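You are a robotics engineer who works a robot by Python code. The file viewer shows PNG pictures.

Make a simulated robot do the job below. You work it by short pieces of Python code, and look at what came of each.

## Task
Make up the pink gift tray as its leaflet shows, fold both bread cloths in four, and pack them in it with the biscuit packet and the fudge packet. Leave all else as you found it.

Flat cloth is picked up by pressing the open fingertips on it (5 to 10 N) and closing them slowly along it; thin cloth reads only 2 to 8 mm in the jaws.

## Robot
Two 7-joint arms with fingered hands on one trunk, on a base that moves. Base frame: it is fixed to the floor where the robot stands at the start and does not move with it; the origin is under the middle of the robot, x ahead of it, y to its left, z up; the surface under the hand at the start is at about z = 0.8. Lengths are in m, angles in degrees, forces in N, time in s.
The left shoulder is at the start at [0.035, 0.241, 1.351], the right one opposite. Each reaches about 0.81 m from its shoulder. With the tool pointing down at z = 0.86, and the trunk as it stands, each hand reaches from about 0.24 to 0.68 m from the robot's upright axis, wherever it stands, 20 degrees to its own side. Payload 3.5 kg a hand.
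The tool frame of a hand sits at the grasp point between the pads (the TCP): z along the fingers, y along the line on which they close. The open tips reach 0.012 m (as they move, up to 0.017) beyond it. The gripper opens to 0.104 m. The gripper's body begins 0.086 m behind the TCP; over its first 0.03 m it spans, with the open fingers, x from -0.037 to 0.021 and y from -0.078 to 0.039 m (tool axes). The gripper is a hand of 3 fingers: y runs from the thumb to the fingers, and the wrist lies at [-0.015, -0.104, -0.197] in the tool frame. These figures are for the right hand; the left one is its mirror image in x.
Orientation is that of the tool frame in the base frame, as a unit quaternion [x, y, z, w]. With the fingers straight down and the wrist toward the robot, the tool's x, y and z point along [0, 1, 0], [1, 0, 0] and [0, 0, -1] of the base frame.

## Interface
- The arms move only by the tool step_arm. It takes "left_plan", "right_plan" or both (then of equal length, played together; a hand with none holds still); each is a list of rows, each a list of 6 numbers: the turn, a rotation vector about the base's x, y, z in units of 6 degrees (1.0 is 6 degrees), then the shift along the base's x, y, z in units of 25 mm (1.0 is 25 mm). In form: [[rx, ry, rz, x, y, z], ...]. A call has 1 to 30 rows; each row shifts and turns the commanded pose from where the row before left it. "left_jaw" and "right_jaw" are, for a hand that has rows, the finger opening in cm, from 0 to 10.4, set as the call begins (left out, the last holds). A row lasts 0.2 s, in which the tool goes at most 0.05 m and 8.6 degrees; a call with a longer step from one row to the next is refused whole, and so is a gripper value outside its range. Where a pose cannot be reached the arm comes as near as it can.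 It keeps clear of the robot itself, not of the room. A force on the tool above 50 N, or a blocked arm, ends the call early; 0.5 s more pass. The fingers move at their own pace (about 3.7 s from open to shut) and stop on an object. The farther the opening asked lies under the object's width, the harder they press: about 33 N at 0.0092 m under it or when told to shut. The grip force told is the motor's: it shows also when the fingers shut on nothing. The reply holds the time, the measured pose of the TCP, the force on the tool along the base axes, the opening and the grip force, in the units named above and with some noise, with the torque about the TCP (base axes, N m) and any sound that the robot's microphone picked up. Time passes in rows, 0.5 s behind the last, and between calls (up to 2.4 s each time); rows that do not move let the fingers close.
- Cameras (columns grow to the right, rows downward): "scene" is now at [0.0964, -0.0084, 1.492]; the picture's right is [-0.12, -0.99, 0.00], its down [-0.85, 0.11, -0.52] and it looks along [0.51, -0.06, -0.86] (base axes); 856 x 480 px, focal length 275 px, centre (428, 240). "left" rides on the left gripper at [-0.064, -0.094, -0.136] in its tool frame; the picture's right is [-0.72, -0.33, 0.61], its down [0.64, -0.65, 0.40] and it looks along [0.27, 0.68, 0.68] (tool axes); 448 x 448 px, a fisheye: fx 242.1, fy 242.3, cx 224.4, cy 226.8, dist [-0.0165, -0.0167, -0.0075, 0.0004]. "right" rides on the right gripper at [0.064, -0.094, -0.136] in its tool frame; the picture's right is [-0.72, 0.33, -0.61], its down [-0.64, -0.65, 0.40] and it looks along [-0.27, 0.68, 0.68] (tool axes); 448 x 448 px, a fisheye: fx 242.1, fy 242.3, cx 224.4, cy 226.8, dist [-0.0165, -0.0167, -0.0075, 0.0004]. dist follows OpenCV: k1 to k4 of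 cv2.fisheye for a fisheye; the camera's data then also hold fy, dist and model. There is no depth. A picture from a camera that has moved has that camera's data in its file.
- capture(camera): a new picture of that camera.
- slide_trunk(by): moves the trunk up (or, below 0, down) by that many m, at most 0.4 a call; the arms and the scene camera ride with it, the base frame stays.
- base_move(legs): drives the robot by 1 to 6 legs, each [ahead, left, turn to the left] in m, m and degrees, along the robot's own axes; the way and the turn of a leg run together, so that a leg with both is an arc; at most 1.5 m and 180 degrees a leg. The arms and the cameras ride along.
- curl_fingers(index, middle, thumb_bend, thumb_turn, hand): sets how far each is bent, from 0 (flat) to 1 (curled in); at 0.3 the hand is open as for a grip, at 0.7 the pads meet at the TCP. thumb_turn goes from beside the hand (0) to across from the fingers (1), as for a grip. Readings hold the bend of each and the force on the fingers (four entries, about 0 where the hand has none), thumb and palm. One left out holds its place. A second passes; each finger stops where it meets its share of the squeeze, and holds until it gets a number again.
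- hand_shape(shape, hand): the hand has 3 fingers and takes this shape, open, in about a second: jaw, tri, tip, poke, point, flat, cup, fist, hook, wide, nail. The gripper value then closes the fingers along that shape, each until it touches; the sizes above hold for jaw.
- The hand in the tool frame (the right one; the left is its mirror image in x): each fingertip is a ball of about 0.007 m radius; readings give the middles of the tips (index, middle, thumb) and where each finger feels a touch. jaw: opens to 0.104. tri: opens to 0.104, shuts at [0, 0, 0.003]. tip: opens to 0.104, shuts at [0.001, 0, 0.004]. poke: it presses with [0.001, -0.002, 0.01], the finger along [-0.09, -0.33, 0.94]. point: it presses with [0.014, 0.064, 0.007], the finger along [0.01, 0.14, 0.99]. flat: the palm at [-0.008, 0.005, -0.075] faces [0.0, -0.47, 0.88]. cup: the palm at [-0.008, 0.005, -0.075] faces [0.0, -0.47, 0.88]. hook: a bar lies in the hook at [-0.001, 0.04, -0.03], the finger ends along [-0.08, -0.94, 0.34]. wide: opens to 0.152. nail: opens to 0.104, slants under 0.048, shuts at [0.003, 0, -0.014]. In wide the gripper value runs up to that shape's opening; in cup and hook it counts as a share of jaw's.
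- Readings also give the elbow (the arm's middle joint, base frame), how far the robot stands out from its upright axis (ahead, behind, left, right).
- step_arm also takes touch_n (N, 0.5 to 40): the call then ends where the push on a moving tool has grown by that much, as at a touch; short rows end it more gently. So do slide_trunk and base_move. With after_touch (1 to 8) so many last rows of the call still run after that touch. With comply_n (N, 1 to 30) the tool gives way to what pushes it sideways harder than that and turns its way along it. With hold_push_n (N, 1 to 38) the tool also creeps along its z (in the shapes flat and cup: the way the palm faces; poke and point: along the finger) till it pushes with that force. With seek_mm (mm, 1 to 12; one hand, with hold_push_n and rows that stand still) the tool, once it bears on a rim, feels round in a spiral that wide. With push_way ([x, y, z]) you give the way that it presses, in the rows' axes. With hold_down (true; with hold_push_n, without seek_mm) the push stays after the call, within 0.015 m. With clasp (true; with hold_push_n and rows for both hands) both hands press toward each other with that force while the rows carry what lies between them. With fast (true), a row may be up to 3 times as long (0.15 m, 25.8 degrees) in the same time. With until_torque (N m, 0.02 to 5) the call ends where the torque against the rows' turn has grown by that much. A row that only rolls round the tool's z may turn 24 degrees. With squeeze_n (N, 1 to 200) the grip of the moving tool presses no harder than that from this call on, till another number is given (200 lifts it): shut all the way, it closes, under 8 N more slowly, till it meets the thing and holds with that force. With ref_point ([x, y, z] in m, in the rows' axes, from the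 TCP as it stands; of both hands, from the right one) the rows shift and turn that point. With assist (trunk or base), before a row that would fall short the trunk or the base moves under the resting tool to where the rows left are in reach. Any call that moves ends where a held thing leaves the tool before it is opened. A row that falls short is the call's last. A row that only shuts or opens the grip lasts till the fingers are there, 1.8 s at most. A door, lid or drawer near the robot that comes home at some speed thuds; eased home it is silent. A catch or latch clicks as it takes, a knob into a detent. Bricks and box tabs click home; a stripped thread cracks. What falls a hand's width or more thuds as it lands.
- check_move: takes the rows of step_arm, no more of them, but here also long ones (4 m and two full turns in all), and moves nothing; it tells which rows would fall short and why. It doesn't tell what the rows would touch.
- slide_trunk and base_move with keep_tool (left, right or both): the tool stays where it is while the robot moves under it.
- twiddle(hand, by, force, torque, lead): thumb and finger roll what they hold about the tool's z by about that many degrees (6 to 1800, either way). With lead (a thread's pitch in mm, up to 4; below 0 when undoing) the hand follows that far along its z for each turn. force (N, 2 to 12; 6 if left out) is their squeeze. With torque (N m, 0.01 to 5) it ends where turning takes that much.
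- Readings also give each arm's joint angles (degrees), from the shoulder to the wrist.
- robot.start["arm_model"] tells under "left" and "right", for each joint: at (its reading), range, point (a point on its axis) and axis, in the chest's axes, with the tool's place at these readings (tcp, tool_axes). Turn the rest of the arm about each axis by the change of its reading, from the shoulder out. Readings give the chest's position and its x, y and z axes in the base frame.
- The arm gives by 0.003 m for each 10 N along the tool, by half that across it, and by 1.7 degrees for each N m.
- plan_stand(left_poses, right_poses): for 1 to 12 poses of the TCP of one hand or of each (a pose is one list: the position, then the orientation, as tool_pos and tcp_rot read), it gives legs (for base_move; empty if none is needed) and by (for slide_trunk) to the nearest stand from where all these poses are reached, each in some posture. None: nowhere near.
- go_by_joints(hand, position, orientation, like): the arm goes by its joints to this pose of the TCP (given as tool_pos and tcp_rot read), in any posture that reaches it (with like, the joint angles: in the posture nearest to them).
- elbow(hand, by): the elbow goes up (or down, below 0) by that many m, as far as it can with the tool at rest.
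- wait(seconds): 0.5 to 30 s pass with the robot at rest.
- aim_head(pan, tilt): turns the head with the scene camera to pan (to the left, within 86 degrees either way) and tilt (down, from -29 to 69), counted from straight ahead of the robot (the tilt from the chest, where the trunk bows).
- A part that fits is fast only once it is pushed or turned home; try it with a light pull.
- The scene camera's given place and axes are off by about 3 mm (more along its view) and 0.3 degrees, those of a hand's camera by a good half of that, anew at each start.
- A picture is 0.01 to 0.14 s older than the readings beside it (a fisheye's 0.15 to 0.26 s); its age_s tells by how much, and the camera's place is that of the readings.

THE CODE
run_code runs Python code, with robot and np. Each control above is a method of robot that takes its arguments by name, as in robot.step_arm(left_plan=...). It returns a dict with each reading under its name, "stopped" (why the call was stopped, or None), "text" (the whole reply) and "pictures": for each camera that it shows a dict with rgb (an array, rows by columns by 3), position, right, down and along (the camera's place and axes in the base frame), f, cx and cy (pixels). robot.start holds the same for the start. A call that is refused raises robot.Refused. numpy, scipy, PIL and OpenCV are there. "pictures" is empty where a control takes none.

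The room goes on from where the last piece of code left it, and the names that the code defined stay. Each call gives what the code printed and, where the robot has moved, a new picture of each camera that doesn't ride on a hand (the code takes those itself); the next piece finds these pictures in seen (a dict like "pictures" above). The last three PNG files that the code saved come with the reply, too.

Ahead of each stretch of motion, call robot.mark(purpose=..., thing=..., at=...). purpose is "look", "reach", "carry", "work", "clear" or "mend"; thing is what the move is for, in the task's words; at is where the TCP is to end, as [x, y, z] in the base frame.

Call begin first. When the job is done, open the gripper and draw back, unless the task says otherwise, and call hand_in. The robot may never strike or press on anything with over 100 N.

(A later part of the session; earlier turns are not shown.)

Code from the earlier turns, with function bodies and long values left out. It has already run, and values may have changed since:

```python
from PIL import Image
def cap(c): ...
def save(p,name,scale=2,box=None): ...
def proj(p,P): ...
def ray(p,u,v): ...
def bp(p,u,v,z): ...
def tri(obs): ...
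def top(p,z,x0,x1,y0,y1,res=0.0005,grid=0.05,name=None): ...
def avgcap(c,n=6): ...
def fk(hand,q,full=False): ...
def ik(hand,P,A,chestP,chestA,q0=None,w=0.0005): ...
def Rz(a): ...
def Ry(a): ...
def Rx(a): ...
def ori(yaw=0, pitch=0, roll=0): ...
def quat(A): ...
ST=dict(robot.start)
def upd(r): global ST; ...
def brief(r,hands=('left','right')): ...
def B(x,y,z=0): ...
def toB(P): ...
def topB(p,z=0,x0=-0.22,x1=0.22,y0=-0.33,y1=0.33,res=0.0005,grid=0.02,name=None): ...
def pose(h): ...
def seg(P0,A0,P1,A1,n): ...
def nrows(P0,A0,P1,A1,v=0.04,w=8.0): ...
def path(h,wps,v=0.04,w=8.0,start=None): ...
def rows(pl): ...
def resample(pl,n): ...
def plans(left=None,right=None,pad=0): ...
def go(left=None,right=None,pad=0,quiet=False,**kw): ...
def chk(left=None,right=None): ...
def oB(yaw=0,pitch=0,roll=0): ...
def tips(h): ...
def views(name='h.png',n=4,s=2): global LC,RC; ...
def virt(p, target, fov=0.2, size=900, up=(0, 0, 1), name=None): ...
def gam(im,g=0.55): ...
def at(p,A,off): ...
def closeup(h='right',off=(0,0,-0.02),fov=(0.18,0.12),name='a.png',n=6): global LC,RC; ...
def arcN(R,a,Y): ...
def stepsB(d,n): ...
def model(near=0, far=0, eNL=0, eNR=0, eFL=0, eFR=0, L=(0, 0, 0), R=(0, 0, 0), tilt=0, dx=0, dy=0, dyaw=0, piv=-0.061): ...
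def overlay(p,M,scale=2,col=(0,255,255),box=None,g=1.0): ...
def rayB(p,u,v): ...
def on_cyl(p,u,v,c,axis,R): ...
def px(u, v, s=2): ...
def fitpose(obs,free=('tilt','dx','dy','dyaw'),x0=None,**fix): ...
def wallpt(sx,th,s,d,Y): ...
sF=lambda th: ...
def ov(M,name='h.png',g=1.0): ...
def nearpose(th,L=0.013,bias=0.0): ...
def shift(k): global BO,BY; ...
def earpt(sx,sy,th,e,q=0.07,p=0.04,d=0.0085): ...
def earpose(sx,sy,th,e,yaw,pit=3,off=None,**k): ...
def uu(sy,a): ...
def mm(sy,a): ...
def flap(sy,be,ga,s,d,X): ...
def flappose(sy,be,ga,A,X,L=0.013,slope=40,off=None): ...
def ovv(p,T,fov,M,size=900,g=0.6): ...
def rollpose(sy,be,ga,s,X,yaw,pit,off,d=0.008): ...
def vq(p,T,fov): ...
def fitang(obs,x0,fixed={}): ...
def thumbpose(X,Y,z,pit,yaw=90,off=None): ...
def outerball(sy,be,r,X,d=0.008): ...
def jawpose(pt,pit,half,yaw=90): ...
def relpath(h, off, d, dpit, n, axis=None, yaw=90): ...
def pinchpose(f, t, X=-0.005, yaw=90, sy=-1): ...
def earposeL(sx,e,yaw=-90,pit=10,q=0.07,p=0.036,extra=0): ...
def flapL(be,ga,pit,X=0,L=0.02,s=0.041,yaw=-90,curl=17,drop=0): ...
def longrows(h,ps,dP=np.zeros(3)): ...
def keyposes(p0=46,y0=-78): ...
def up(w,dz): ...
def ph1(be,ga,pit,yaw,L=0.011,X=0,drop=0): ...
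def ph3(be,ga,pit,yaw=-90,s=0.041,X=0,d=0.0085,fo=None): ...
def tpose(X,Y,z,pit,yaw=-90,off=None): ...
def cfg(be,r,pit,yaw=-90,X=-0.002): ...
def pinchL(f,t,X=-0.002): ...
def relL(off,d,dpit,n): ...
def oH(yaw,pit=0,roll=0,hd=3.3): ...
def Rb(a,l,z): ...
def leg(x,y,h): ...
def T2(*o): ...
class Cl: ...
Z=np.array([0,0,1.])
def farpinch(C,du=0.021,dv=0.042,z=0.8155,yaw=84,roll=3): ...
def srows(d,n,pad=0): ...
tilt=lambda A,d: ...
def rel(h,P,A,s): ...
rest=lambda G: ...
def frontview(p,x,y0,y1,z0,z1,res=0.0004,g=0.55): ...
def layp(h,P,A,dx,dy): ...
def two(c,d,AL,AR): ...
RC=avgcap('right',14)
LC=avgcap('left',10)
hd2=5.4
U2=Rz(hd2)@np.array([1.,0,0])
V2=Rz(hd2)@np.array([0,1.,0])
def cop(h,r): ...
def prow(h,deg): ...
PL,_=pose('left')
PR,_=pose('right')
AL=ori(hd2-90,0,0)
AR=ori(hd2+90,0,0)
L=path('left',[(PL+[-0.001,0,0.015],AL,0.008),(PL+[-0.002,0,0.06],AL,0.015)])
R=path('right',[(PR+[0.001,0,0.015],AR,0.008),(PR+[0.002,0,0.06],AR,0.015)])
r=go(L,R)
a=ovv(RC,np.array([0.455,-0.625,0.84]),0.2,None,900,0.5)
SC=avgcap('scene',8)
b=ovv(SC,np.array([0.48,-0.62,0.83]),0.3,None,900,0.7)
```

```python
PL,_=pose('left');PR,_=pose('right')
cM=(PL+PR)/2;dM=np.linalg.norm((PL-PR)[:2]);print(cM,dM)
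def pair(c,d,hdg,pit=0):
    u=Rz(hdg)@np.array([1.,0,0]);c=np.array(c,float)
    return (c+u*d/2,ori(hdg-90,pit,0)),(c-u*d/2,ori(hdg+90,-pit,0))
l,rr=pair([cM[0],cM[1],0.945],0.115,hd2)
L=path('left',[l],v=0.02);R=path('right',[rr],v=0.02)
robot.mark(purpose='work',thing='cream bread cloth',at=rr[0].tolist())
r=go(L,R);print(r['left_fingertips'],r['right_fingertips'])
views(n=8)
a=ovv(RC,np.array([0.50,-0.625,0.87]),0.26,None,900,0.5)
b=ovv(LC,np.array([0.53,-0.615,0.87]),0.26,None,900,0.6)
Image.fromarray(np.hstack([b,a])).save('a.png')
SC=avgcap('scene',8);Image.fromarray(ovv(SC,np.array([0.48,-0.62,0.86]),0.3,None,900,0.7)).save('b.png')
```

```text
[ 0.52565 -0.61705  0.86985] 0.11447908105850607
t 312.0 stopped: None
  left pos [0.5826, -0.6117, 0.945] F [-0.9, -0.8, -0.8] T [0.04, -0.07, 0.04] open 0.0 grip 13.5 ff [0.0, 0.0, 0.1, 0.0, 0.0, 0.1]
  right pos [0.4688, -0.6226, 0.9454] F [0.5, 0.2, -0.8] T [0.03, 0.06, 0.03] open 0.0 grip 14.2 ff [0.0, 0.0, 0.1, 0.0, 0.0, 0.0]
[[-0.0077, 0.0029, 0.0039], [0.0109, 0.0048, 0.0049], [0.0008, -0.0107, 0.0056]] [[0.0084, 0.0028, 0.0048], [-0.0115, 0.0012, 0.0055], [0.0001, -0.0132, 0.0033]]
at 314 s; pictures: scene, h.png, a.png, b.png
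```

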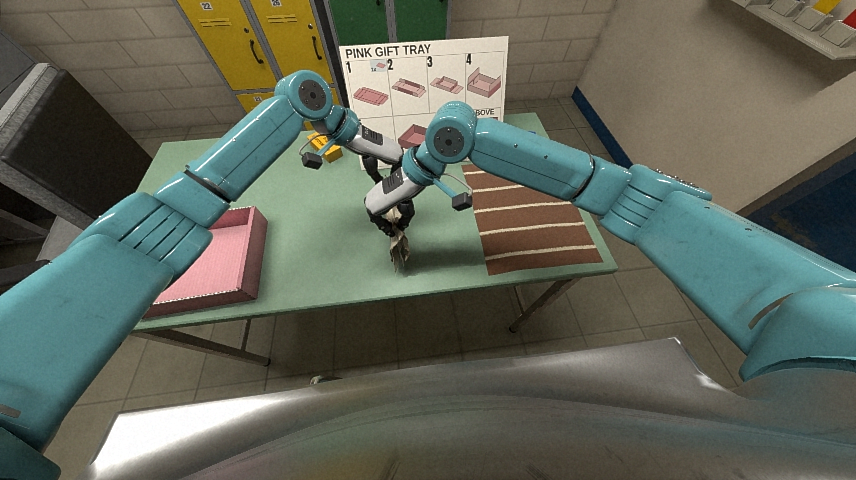

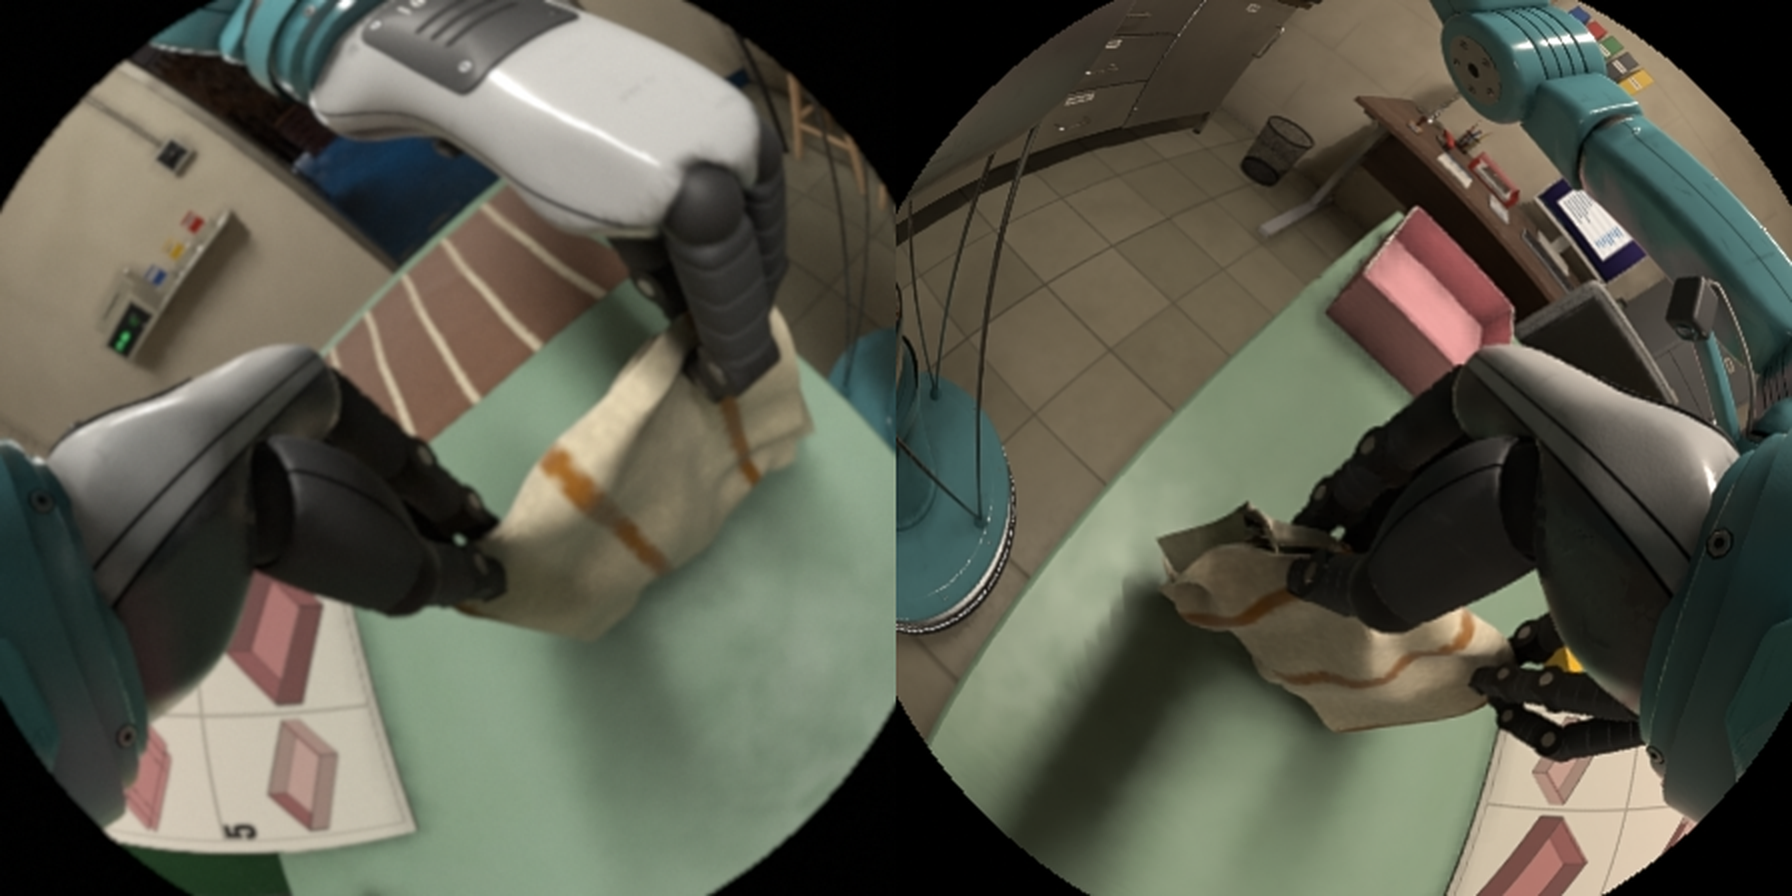

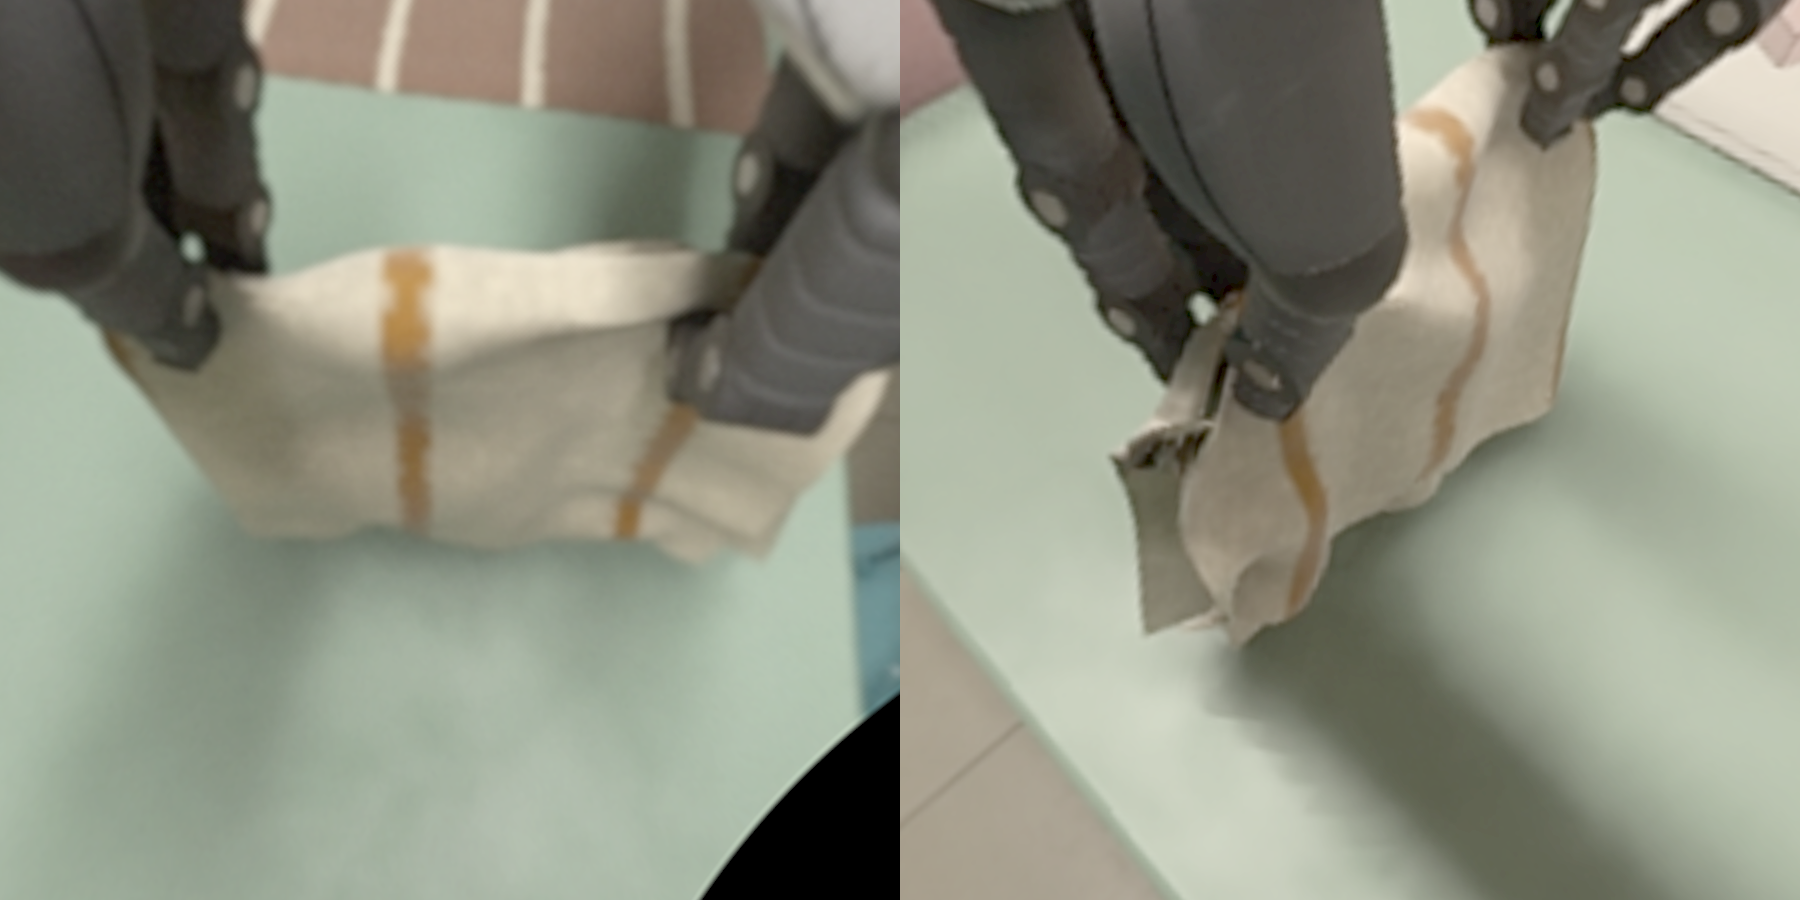

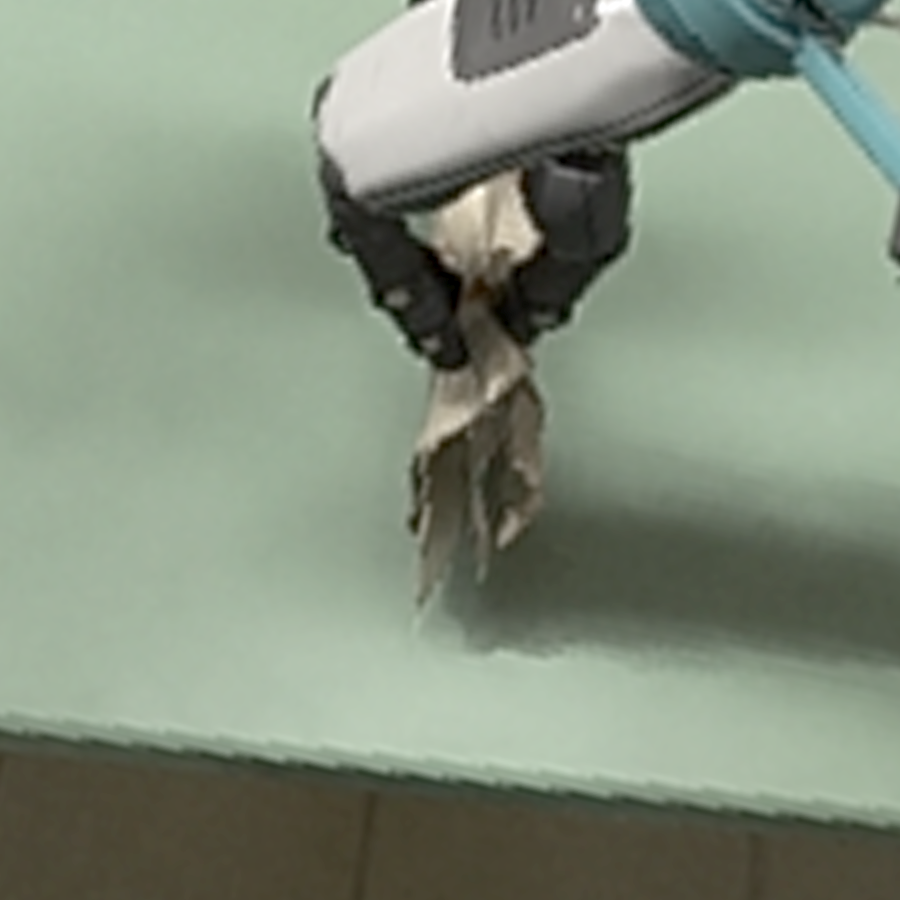

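```python
c0=np.array([cM[0],cM[1],0.])
st=[(0.008,0.932,0,0.012),(0.035,0.912,-4,0.016),(0.085,0.866,-13,0.016),(0.122,0.832,-20,0.014),(0.132,0.823,-20,0.008)]
w=[(pair(c0-V2*s+Z*z,0.115,hd2,p),v) for s,z,p,v in st]
L=path('left',[(*a,v) for (a,b),v in w]);R=path('right',[(*b,v) for (a,b),v in w])
print(len(L),L[-1][0],R[-1][0]);r=chk(L,R)
if 'every row' in r['text']:
    robot.mark(purpose='work',thing='cream bread cloth',at=R[-1][0].tolist())
    r=go(L,R)
    views(n=8)
    SC=avgcap('scene',10);top(SC,0.808,0.38,0.70,-0.85,-0.50,res=0.0004,grid=0.05,name='t.png')
```

```text
17 [ 0.59531711 -0.74305295  0.823     ] [ 0.48082748 -0.75387541  0.823     ]
left hand would fall short: row 12, 13, 14, 15, 16 (row 12: joint 2 at its end (1 is at the shoulder); short by 0.013 m and 2.0 degrees; the last pose is in reach with the trunk moved by -0.2 m; with assist the robot looks for a place from which the rows are in reach)
left fingertips at the last pose, as now bent (base frame): [[0.587, -0.746, 0.818], [0.606, -0.746, 0.816], [0.594, -0.732, 0.822]]
right fingertips at the last pose, as now bent (base frame): [[0.472, -0.751, 0.82], [0.491, -0.75, 0.818], [0.481, -0.765, 0.815]]
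at 314 s; pictures: scene
```

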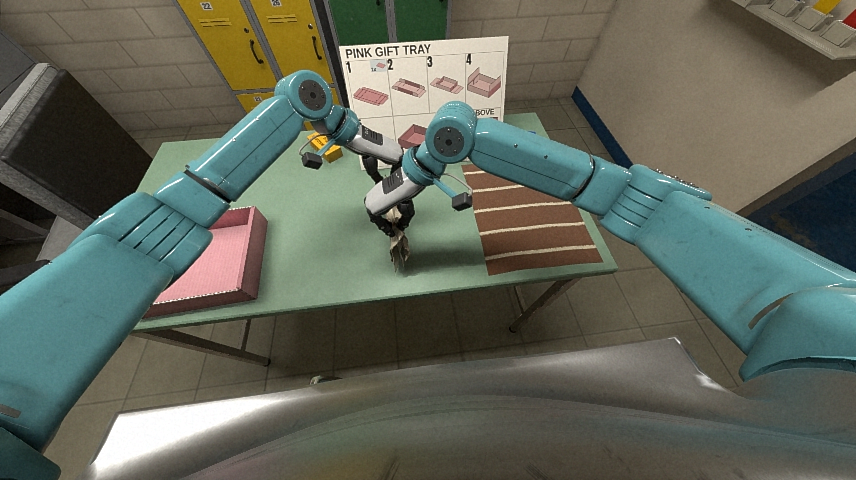

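```python
def laypath(c0,hdg,d,sgn,tl,dU=0.0,pre=0.0,z0=0.932,run=0.132):
    u=Rz(hdg)@np.array([1.,0,0]);v=Rz(hdg)@np.array([0,1.,0])
    st=[(0.008,z0,0,0.014),(0.035,z0-0.02,0.2,0.016),(0.085/0.132*run,(z0+0.823)/2-0.011,0.65,0.016),(run-0.01,0.832,1,0.014),(run,0.823,1,0.008)]
    w=[(pair(c0+u*dU+sgn*v*(s-pre)+Z*z,d,hdg,sgn*tl*p),vv) for s,z,p,vv in st]
    return path('left',[(*a,vv) for (a,b),vv in w]),path('right',[(*b,vv) for (a,b),vv in w])
for tl,dU,pre in [(10,-0.015,0),(0,-0.015,0),(15,-0.02,0.04),(10,-0.02,0.02)]:
    L,R=laypath(c0,hd2,0.115,-1,tl,dU,pre);print(tl,dU,pre,robot.check_move(**plans(L,R))['text'].split('\n')[0][:200])
```

```text
10 -0.015 0 left hand would fall short: row 14, 15, 16 (row 14: joint 2 at its end (1 is at the shoulder); short by 0.004 m and 0.0 degrees; the last pose is in reach with the trunk moved by -0.15 m; with assist 
0 -0.015 0 every row is in reach
15 -0.02 0.04 every row is in reach
10 -0.02 0.02 every row is in reach
at 314 s; pictures: scene
```

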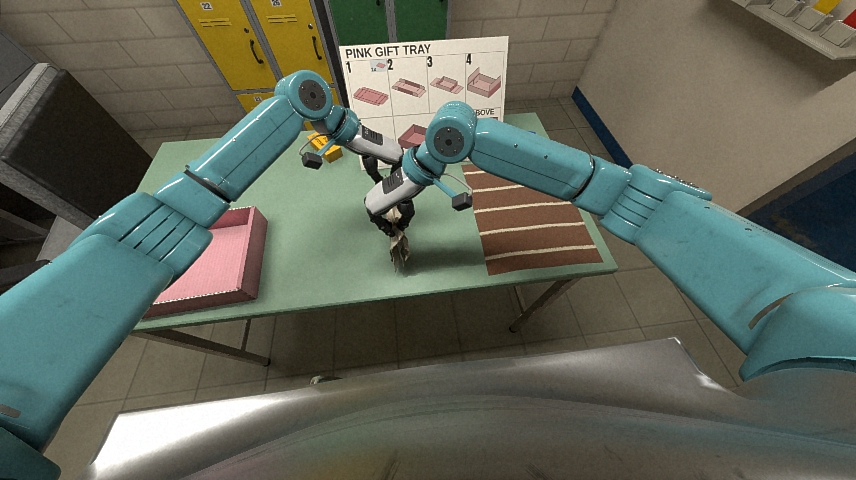

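```python
L,R=laypath(c0,hd2,0.115,-1,15,-0.012,0.06,z0=0.936)
ex=lambda p:p+[(p[-1][0]-V2*0.045+Z*0.006,p[-1][1])]
r=chk(ex(L),ex(R))
if 'every row' in r['text']:
    robot.mark(purpose='work',thing='cream bread cloth',at=R[-1][0].tolist())
    r=go(L,R)
    views(n=8)
    SC=avgcap('scene',10);top(SC,0.808,0.38,0.70,-0.80,-0.45,res=0.0004,grid=0.05,name='t.png')
```

```text
left hand would fall short: row 19 (row 19: joint 2 at its end (1 is at the shoulder); short by 0.026 m and 0.0 degrees; the last pose is in reach with the trunk moved by -0.15 m; with assist the robot looks for a place from which the rows are in reach)
left fingertips at the last pose, as now bent (base frame): [[0.574, -0.733, 0.824], [0.593, -0.733, 0.823], [0.581, -0.718, 0.827]]
right fingertips at the last pose, as now bent (base frame): [[0.459, -0.737, 0.826], [0.478, -0.737, 0.824], [0.468, -0.752, 0.822]]
at 314 s; pictures: scene
```

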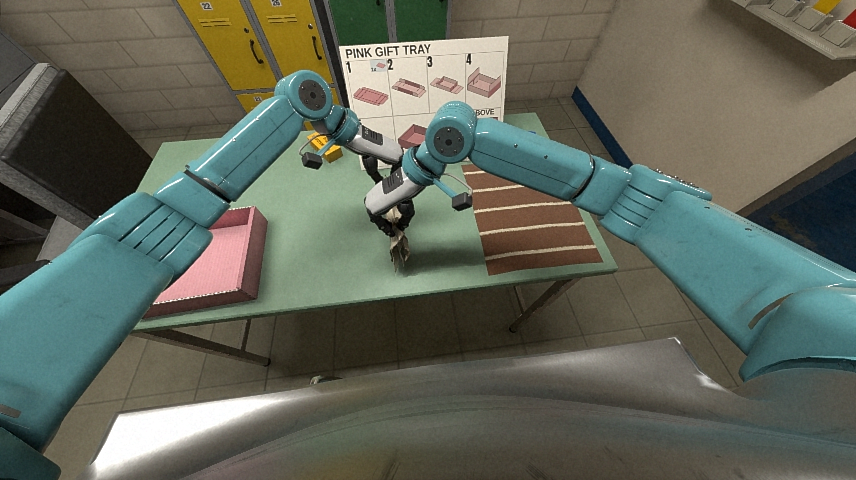

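```python
L,R=laypath(c0,hd2,0.115,-1,15,-0.012,0.08,z0=0.938)
exL=L+seg(*L[-1],L[-1][0]-V2*0.045+Z*0.004,ori(hd2-90,-6,0),4);exR=R+seg(*R[-1],R[-1][0]-V2*0.045+Z*0.004,ori(hd2+90,6,0),4)
r=chk(exL,exR)
if 'every row' in r['text']:
    robot.mark(purpose='work',thing='cream bread cloth',at=R[-1][0].tolist())
    r=go(L,R)
    views(n=8)
    SC=avgcap('scene',10);top(SC,0.808,0.38,0.70,-0.80,-0.45,res=0.0004,grid=0.05,name='t.png')
```

```text
every row is in reach
left fingertips at the last pose, as now bent (base frame): [[0.572, -0.714, 0.822], [0.591, -0.714, 0.821], [0.579, -0.699, 0.823]]
right fingertips at the last pose, as now bent (base frame): [[0.457, -0.718, 0.823], [0.476, -0.718, 0.822], [0.466, -0.733, 0.822]]
t 318.6 stopped: None
  left pos [0.5754, -0.6647, 0.8224] F [-1.2, 0.6, 1.1] T [-0.07, -0.11, 0.04] open 0.0 grip 14.5 ff [0.1, 0.0, 0.1, 0.0, 0.0, 0.0]
  right pos [0.4607, -0.6751, 0.8229] F [0.2, 0.4, 0.8] T [0.0, -0.06, -0.05] open 0.0 grip 14.0 ff [0.0, 0.0, 0.0, 0.0, 0.1, 0.0]
at 319 s; pictures: scene, h.png, t.png
```

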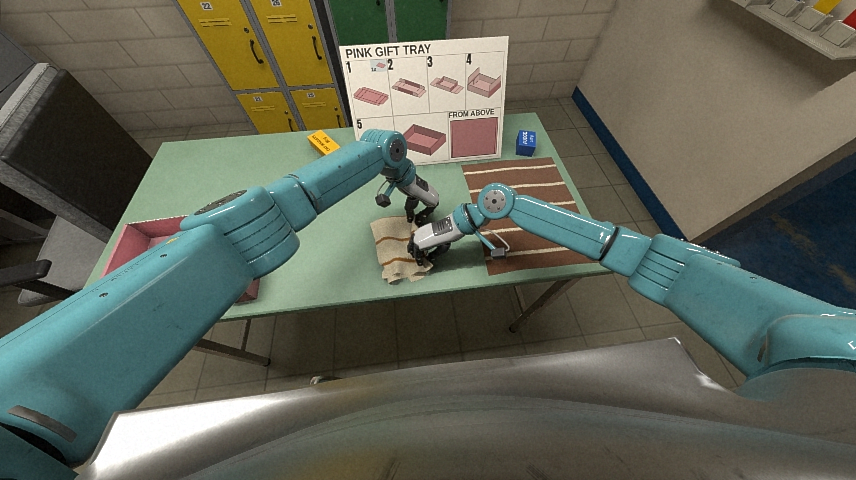

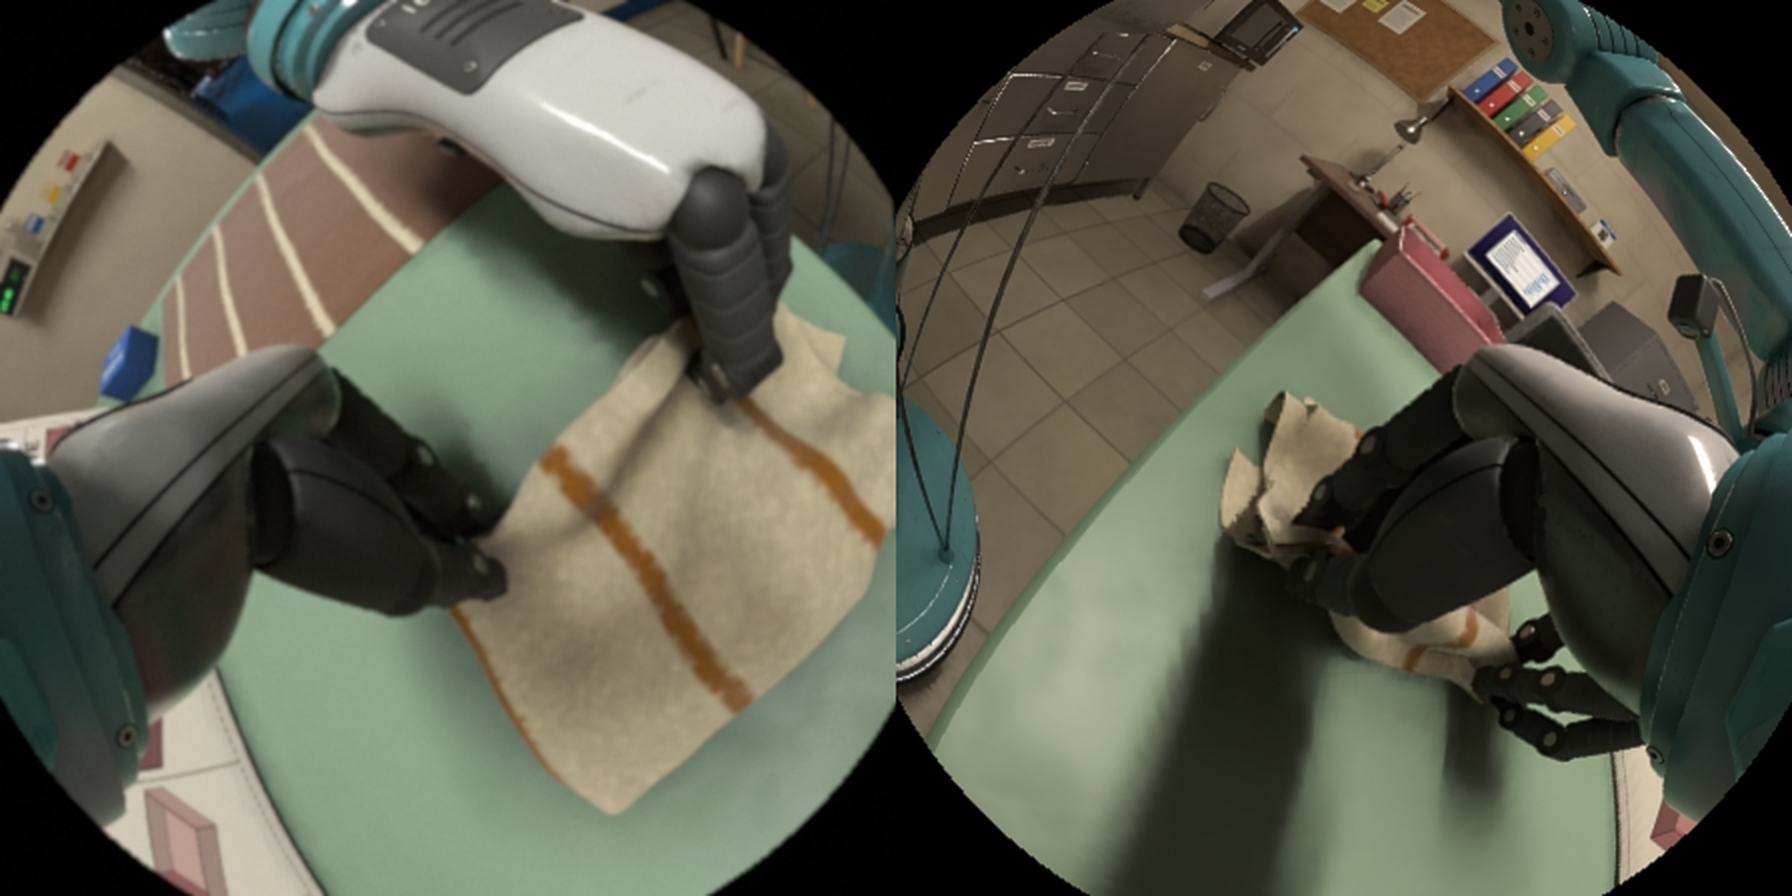

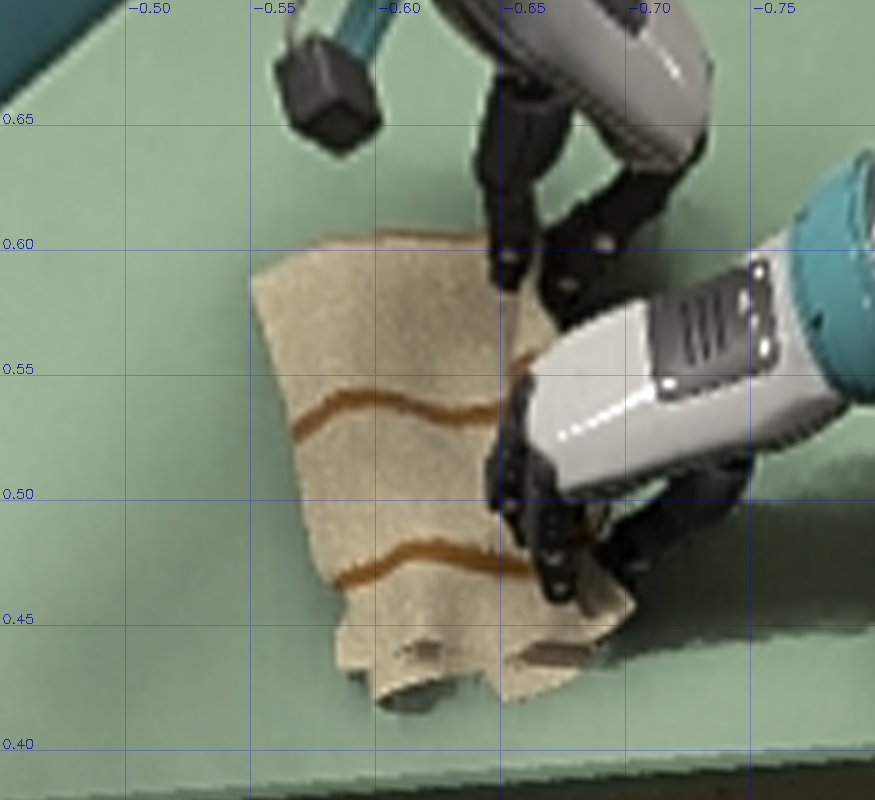

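```python
RC=avgcap('right',14);LC=avgcap('left',10);SC=avgcap('scene',20)
a=ovv(RC,np.array([0.44,-0.64,0.815]),0.12,None,900,0.55)
b=ovv(SC,np.array([0.46,-0.635,0.812]),0.16,None,900,0.75)
Image.fromarray(np.hstack([b,a])).save('a.png')
Image.fromarray(ovv(LC,np.array([0.53,-0.60,0.812]),0.22,None,900,0.8)).save('b.png')
```

```text
at 319 s; pictures: a.png, b.png
```

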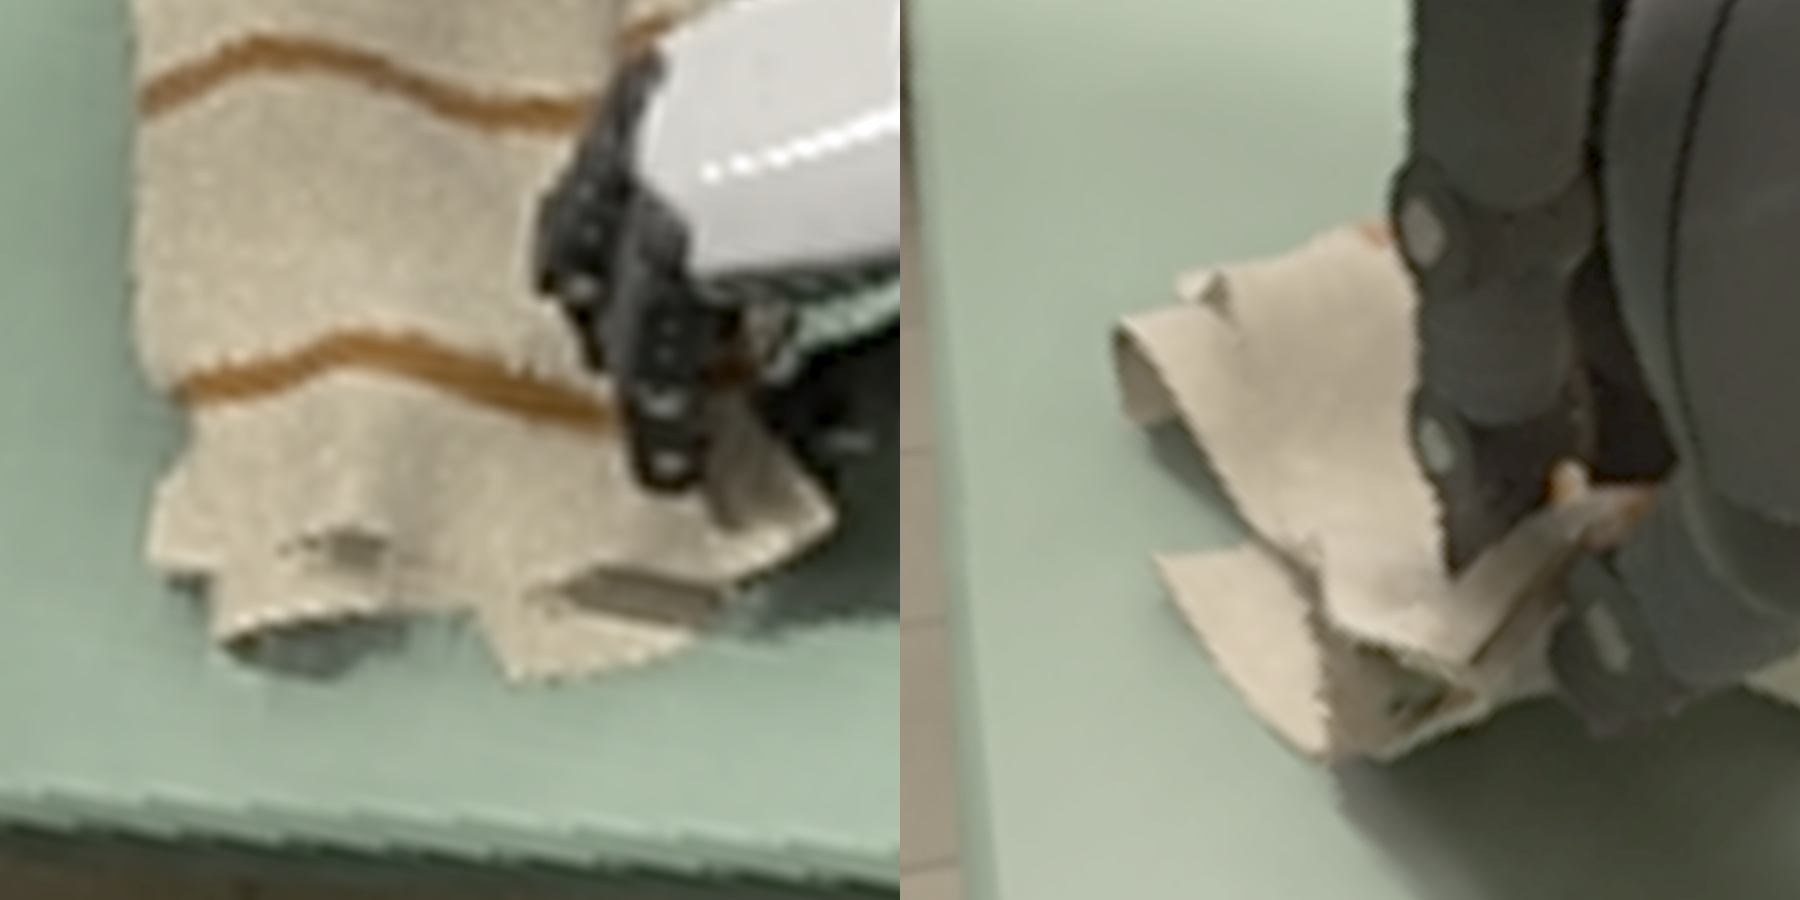

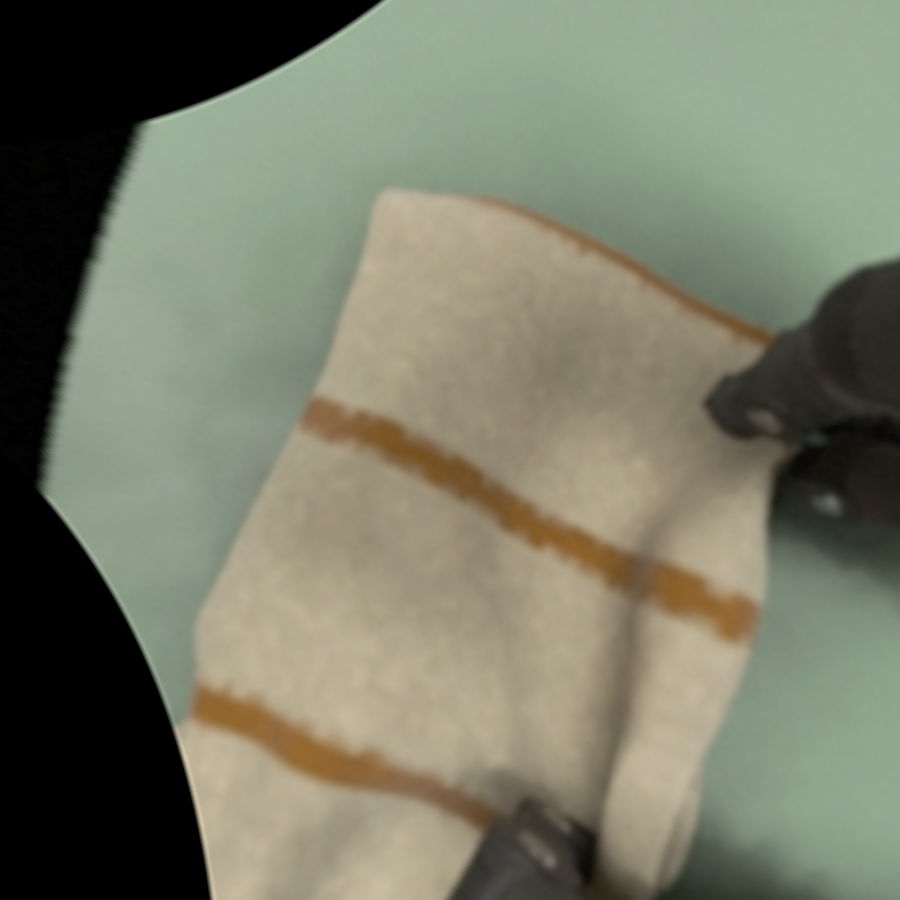

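```python
PL,_=pose('left');PR,_=pose('right');c1=(PL+PR)/2;c1[2]=0;print(c1,ST['trunk travel left (down, up)'],ST['left_elbow'],ST['right_elbow'],ST['chest position'])
def arc(pts,d=0.115,hdg=hd2,c=None):
    v=Rz(hdg)@np.array([0,1.,0]);c=c1 if c is None else c
    w=[(pair(c+v*s+Z*z,d,hdg,p),vv) for s,z,p,vv in pts]
    return path('left',[(*a,vv) for (a,b),vv in w]),path('right',[(*b,vv) for (a,b),vv in w])
for s_end,tl in [(0.18,0),(0.22,0),(0.22,12),(0.26,0),(0.26,12),(0.30,0)]:
    L,R=arc([(0.07,0.92,0,0.04),(s_end,0.823,tl,0.04)]);print(s_end,tl,robot.check_move(**plans(L,R))['text'].split('\n')[0][:230])
```

```text
[ 0.51805 -0.6699   0.     ] [-0.346, 0.408] [0.36, -0.466, 1.113] [0.306, -1.0291, 1.041] [0.0869, -0.6725, 1.2524]
0.18 0 every row is in reach
0.22 0 every row is in reach
0.22 12 every row is in reach
0.26 0 every row is in reach
0.26 12 right hand would fall short: row 10 (row 10: joint 2 at its end (1 is at the shoulder); short by 0.027 m and 2.0 degrees; the last pose is in reach with the trunk moved by -0.3 m; with assist the robot looks for a place from which
0.3 0 right hand would fall short: row 11 (row 11: joint 2 at its end (1 is at the shoulder); short by 0.034 m and 0.0 degrees; the last pose is in reach with the trunk moved by -0.25 m; with assist the robot looks for a place from whic
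at 319 s; pictures: scene
```

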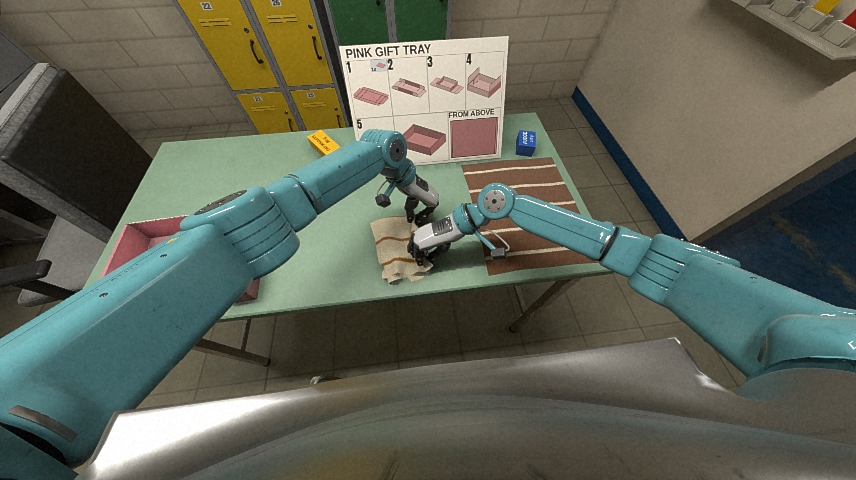

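```python
L,R=arc([(0.012,0.86,-8,0.016),(0.025,0.95,0,0.018)])
robot.mark(purpose='mend',thing='cream bread cloth',at=R[-1][0].tolist())
r=go(L,R)
RC=avgcap('right',12);LC=avgcap('left',10);SC=avgcap('scene',16)
T=(pose('left')[0]+pose('right')[0])/2-Z*0.08
a=ovv(RC,T+[-0.02,0,0],0.24,None,900,0.5)
b=ovv(LC,T,0.26,None,900,0.6)
Image.fromarray(np.hstack([b,a])).save('a.png')
Image.fromarray(ovv(SC,T+[-0.07,0,-0.02],0.18,None,900,0.6)).save('b.png')
```

```text
t 321.0 stopped: None
  left pos [0.5728, -0.6389, 0.9499] F [-0.4, -0.2, -0.2] T [0.0, -0.01, 0.0] open 0.0 grip 13.6 ff [0.1, 0.0, 0.0, 0.1, 0.0, 0.0]
  right pos [0.4585, -0.6511, 0.9505] F [0.6, 0.1, -0.7] T [0.05, 0.08, 0.01] open 0.0 grip 14.3 ff [0.1, 0.0, 0.0, 0.0, 0.0, 0.0]
at 324 s; pictures: scene, a.png, b.png
```

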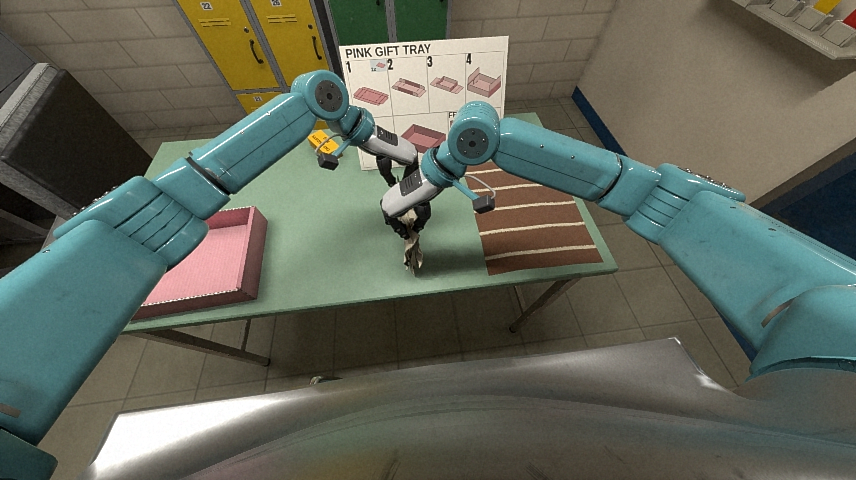

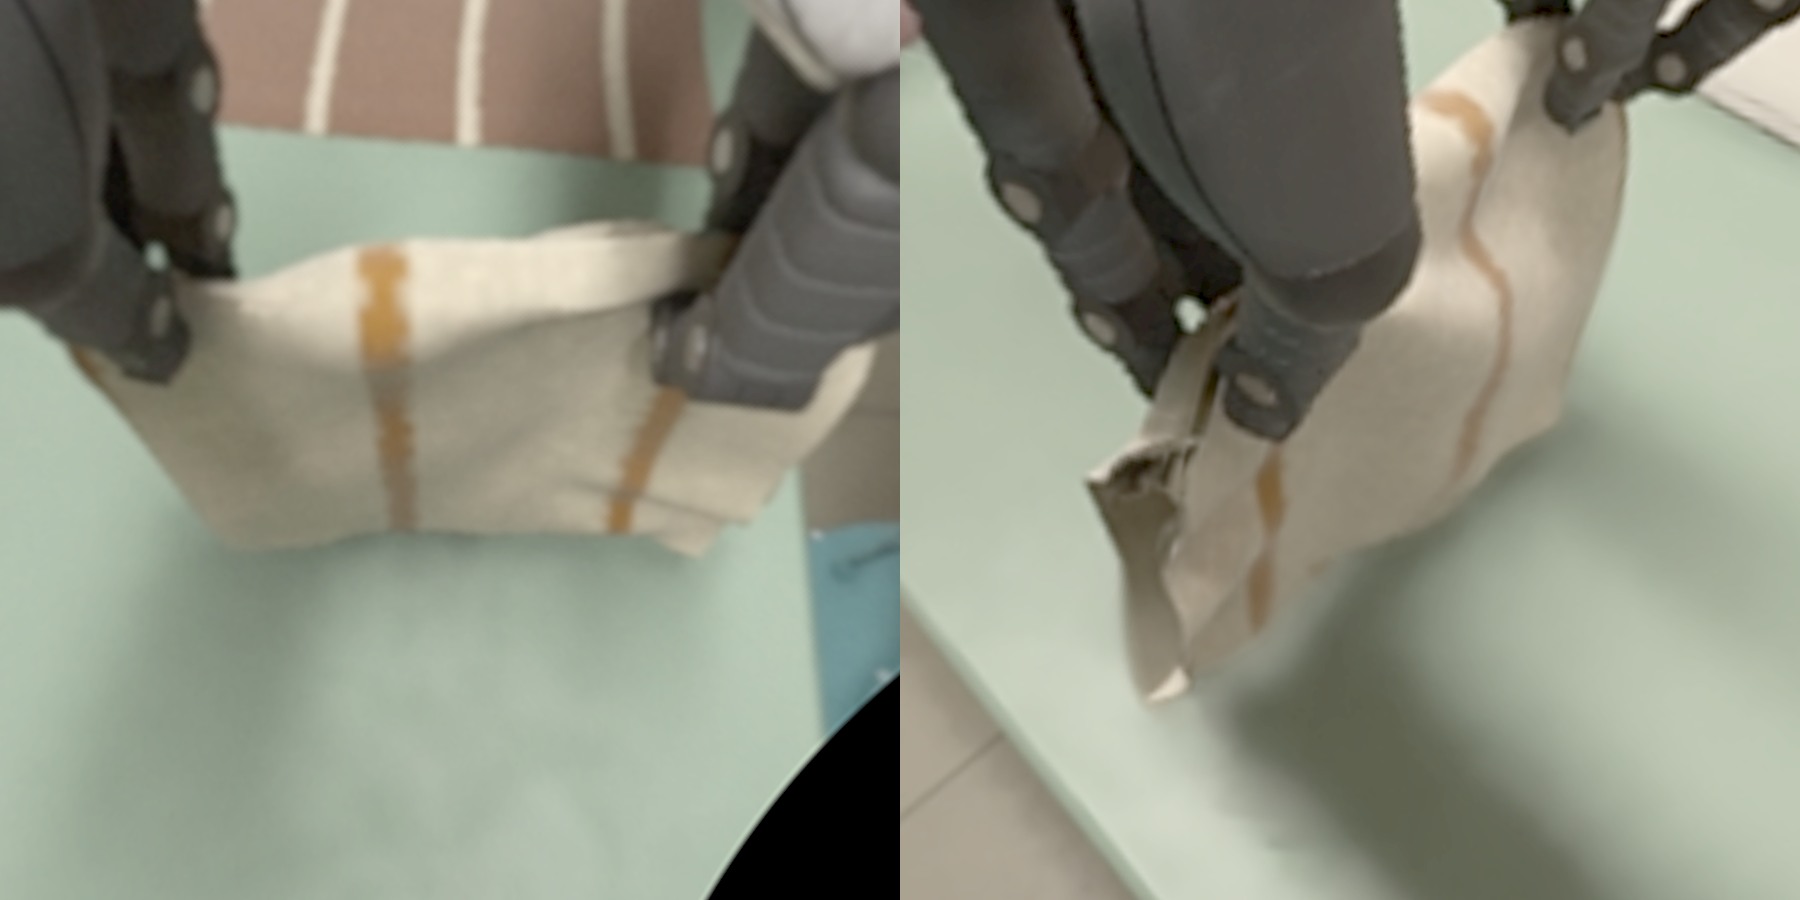

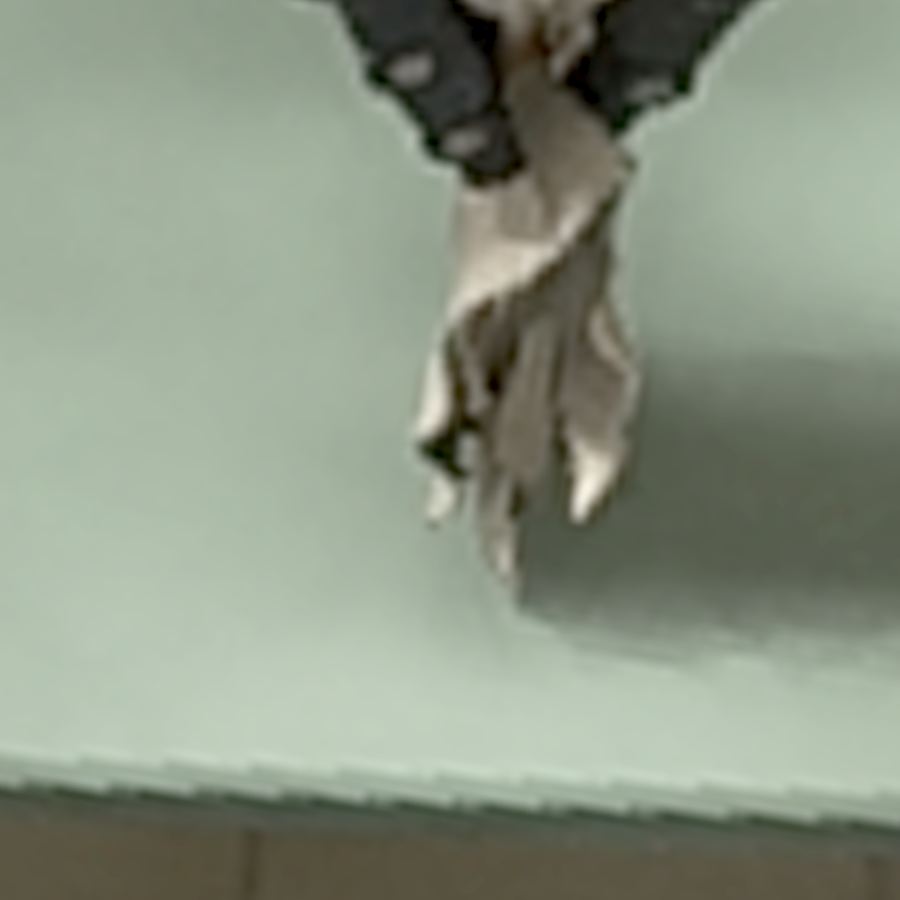

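```python
qL=virt(LC,T,0.26,900);qR=virt(RC,T+[-0.02,0,0],0.24,900);qS=virt(SC,T+[-0.07,0,-0.02],0.18,900)
cc=(pose('left')[0]+pose('right')[0])/2
def onplane(q,u,v,off=0):
    d=ray(q,u,v);t=((cc+V2*off-q['position'])@V2)/(d@V2);P=q['position']+t*d;return np.array([(P-cc)@U2,(P-cc)@V2,P[2]]).round(3)
for off in (0,0.012):
    print('left side',off,[onplane(qL,*uv,off).tolist() for uv in [(235,548),(400,530),(620,532),(705,555),(750,522)]])
for off in (0,-0.012):
    print('right side',off,[onplane(qR,*uv,off).tolist() for uv in [(250,700),(288,685),(355,635),(420,570),(540,515),(662,410)]])
```

```text
left side 0 [[0.09, 0.0, 0.758], [0.019, 0.0, 0.794], [-0.061, 0.0, 0.805], [-0.098, -0.0, 0.783], [-0.102, 0.0, 0.822]]
left side 0.012 [[0.078, 0.012, 0.799], [0.016, 0.012, 0.83], [-0.054, 0.012, 0.84], [-0.086, 0.012, 0.821], [-0.09, 0.012, 0.856]]
right side 0 [[-0.098, -0.0, 0.838], [-0.086, 0.0, 0.827], [-0.062, -0.0, 0.82], [-0.035, -0.0, 0.823], [0.025, -0.0, 0.779], [0.103, -0.0, 0.767]]
right side -0.012 [[-0.101, -0.012, 0.869], [-0.091, -0.012, 0.86], [-0.07, -0.012, 0.853], [-0.046, -0.012, 0.856], [0.007, -0.012, 0.818], [0.074, -0.012, 0.807]]
at 324 s; pictures: none, as the robot has not moved
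```

```python
L,R=arc([(0.035,0.934,0,0.01),(0.075,0.916,0,0.012),(0.125,0.893,3,0.014)])
robot.mark(purpose='work',thing='cream bread cloth',at=R[-1][0].tolist())
r=go(L,R)
RC=avgcap('right',12);LC=avgcap('left',10);SC=avgcap('scene',16)
T=(pose('left')[0]+pose('right')[0])/2-Z*0.06-V2*0.03
a=ovv(RC,T+[-0.01,0,0],0.24,None,900,0.55)
b=ovv(LC,T,0.26,None,900,0.6)
Image.fromarray(np.hstack([b,a])).save('a.png')
Image.fromarray(ovv(SC,T+[-0.05,0,-0.01],0.2,None,900,0.6)).save('b.png')
```

```text
t 326.2 stopped: None
  left pos [0.5636, -0.5406, 0.8927] F [-0.5, -0.8, -0.4] T [0.06, -0.03, 0.03] open 0.0 grip 14.0 ff [0.0, 0.0, 0.0, 0.0, 0.0, 0.0]
  right pos [0.4489, -0.5508, 0.8922] F [0.4, -0.2, 0.1] T [0.03, 0.03, 0.01] open 0.0 grip 14.0 ff [0.1, 0.0, 0.0, 0.0, 0.0, 0.0]
at 326 s; pictures: scene, a.png, b.png
```

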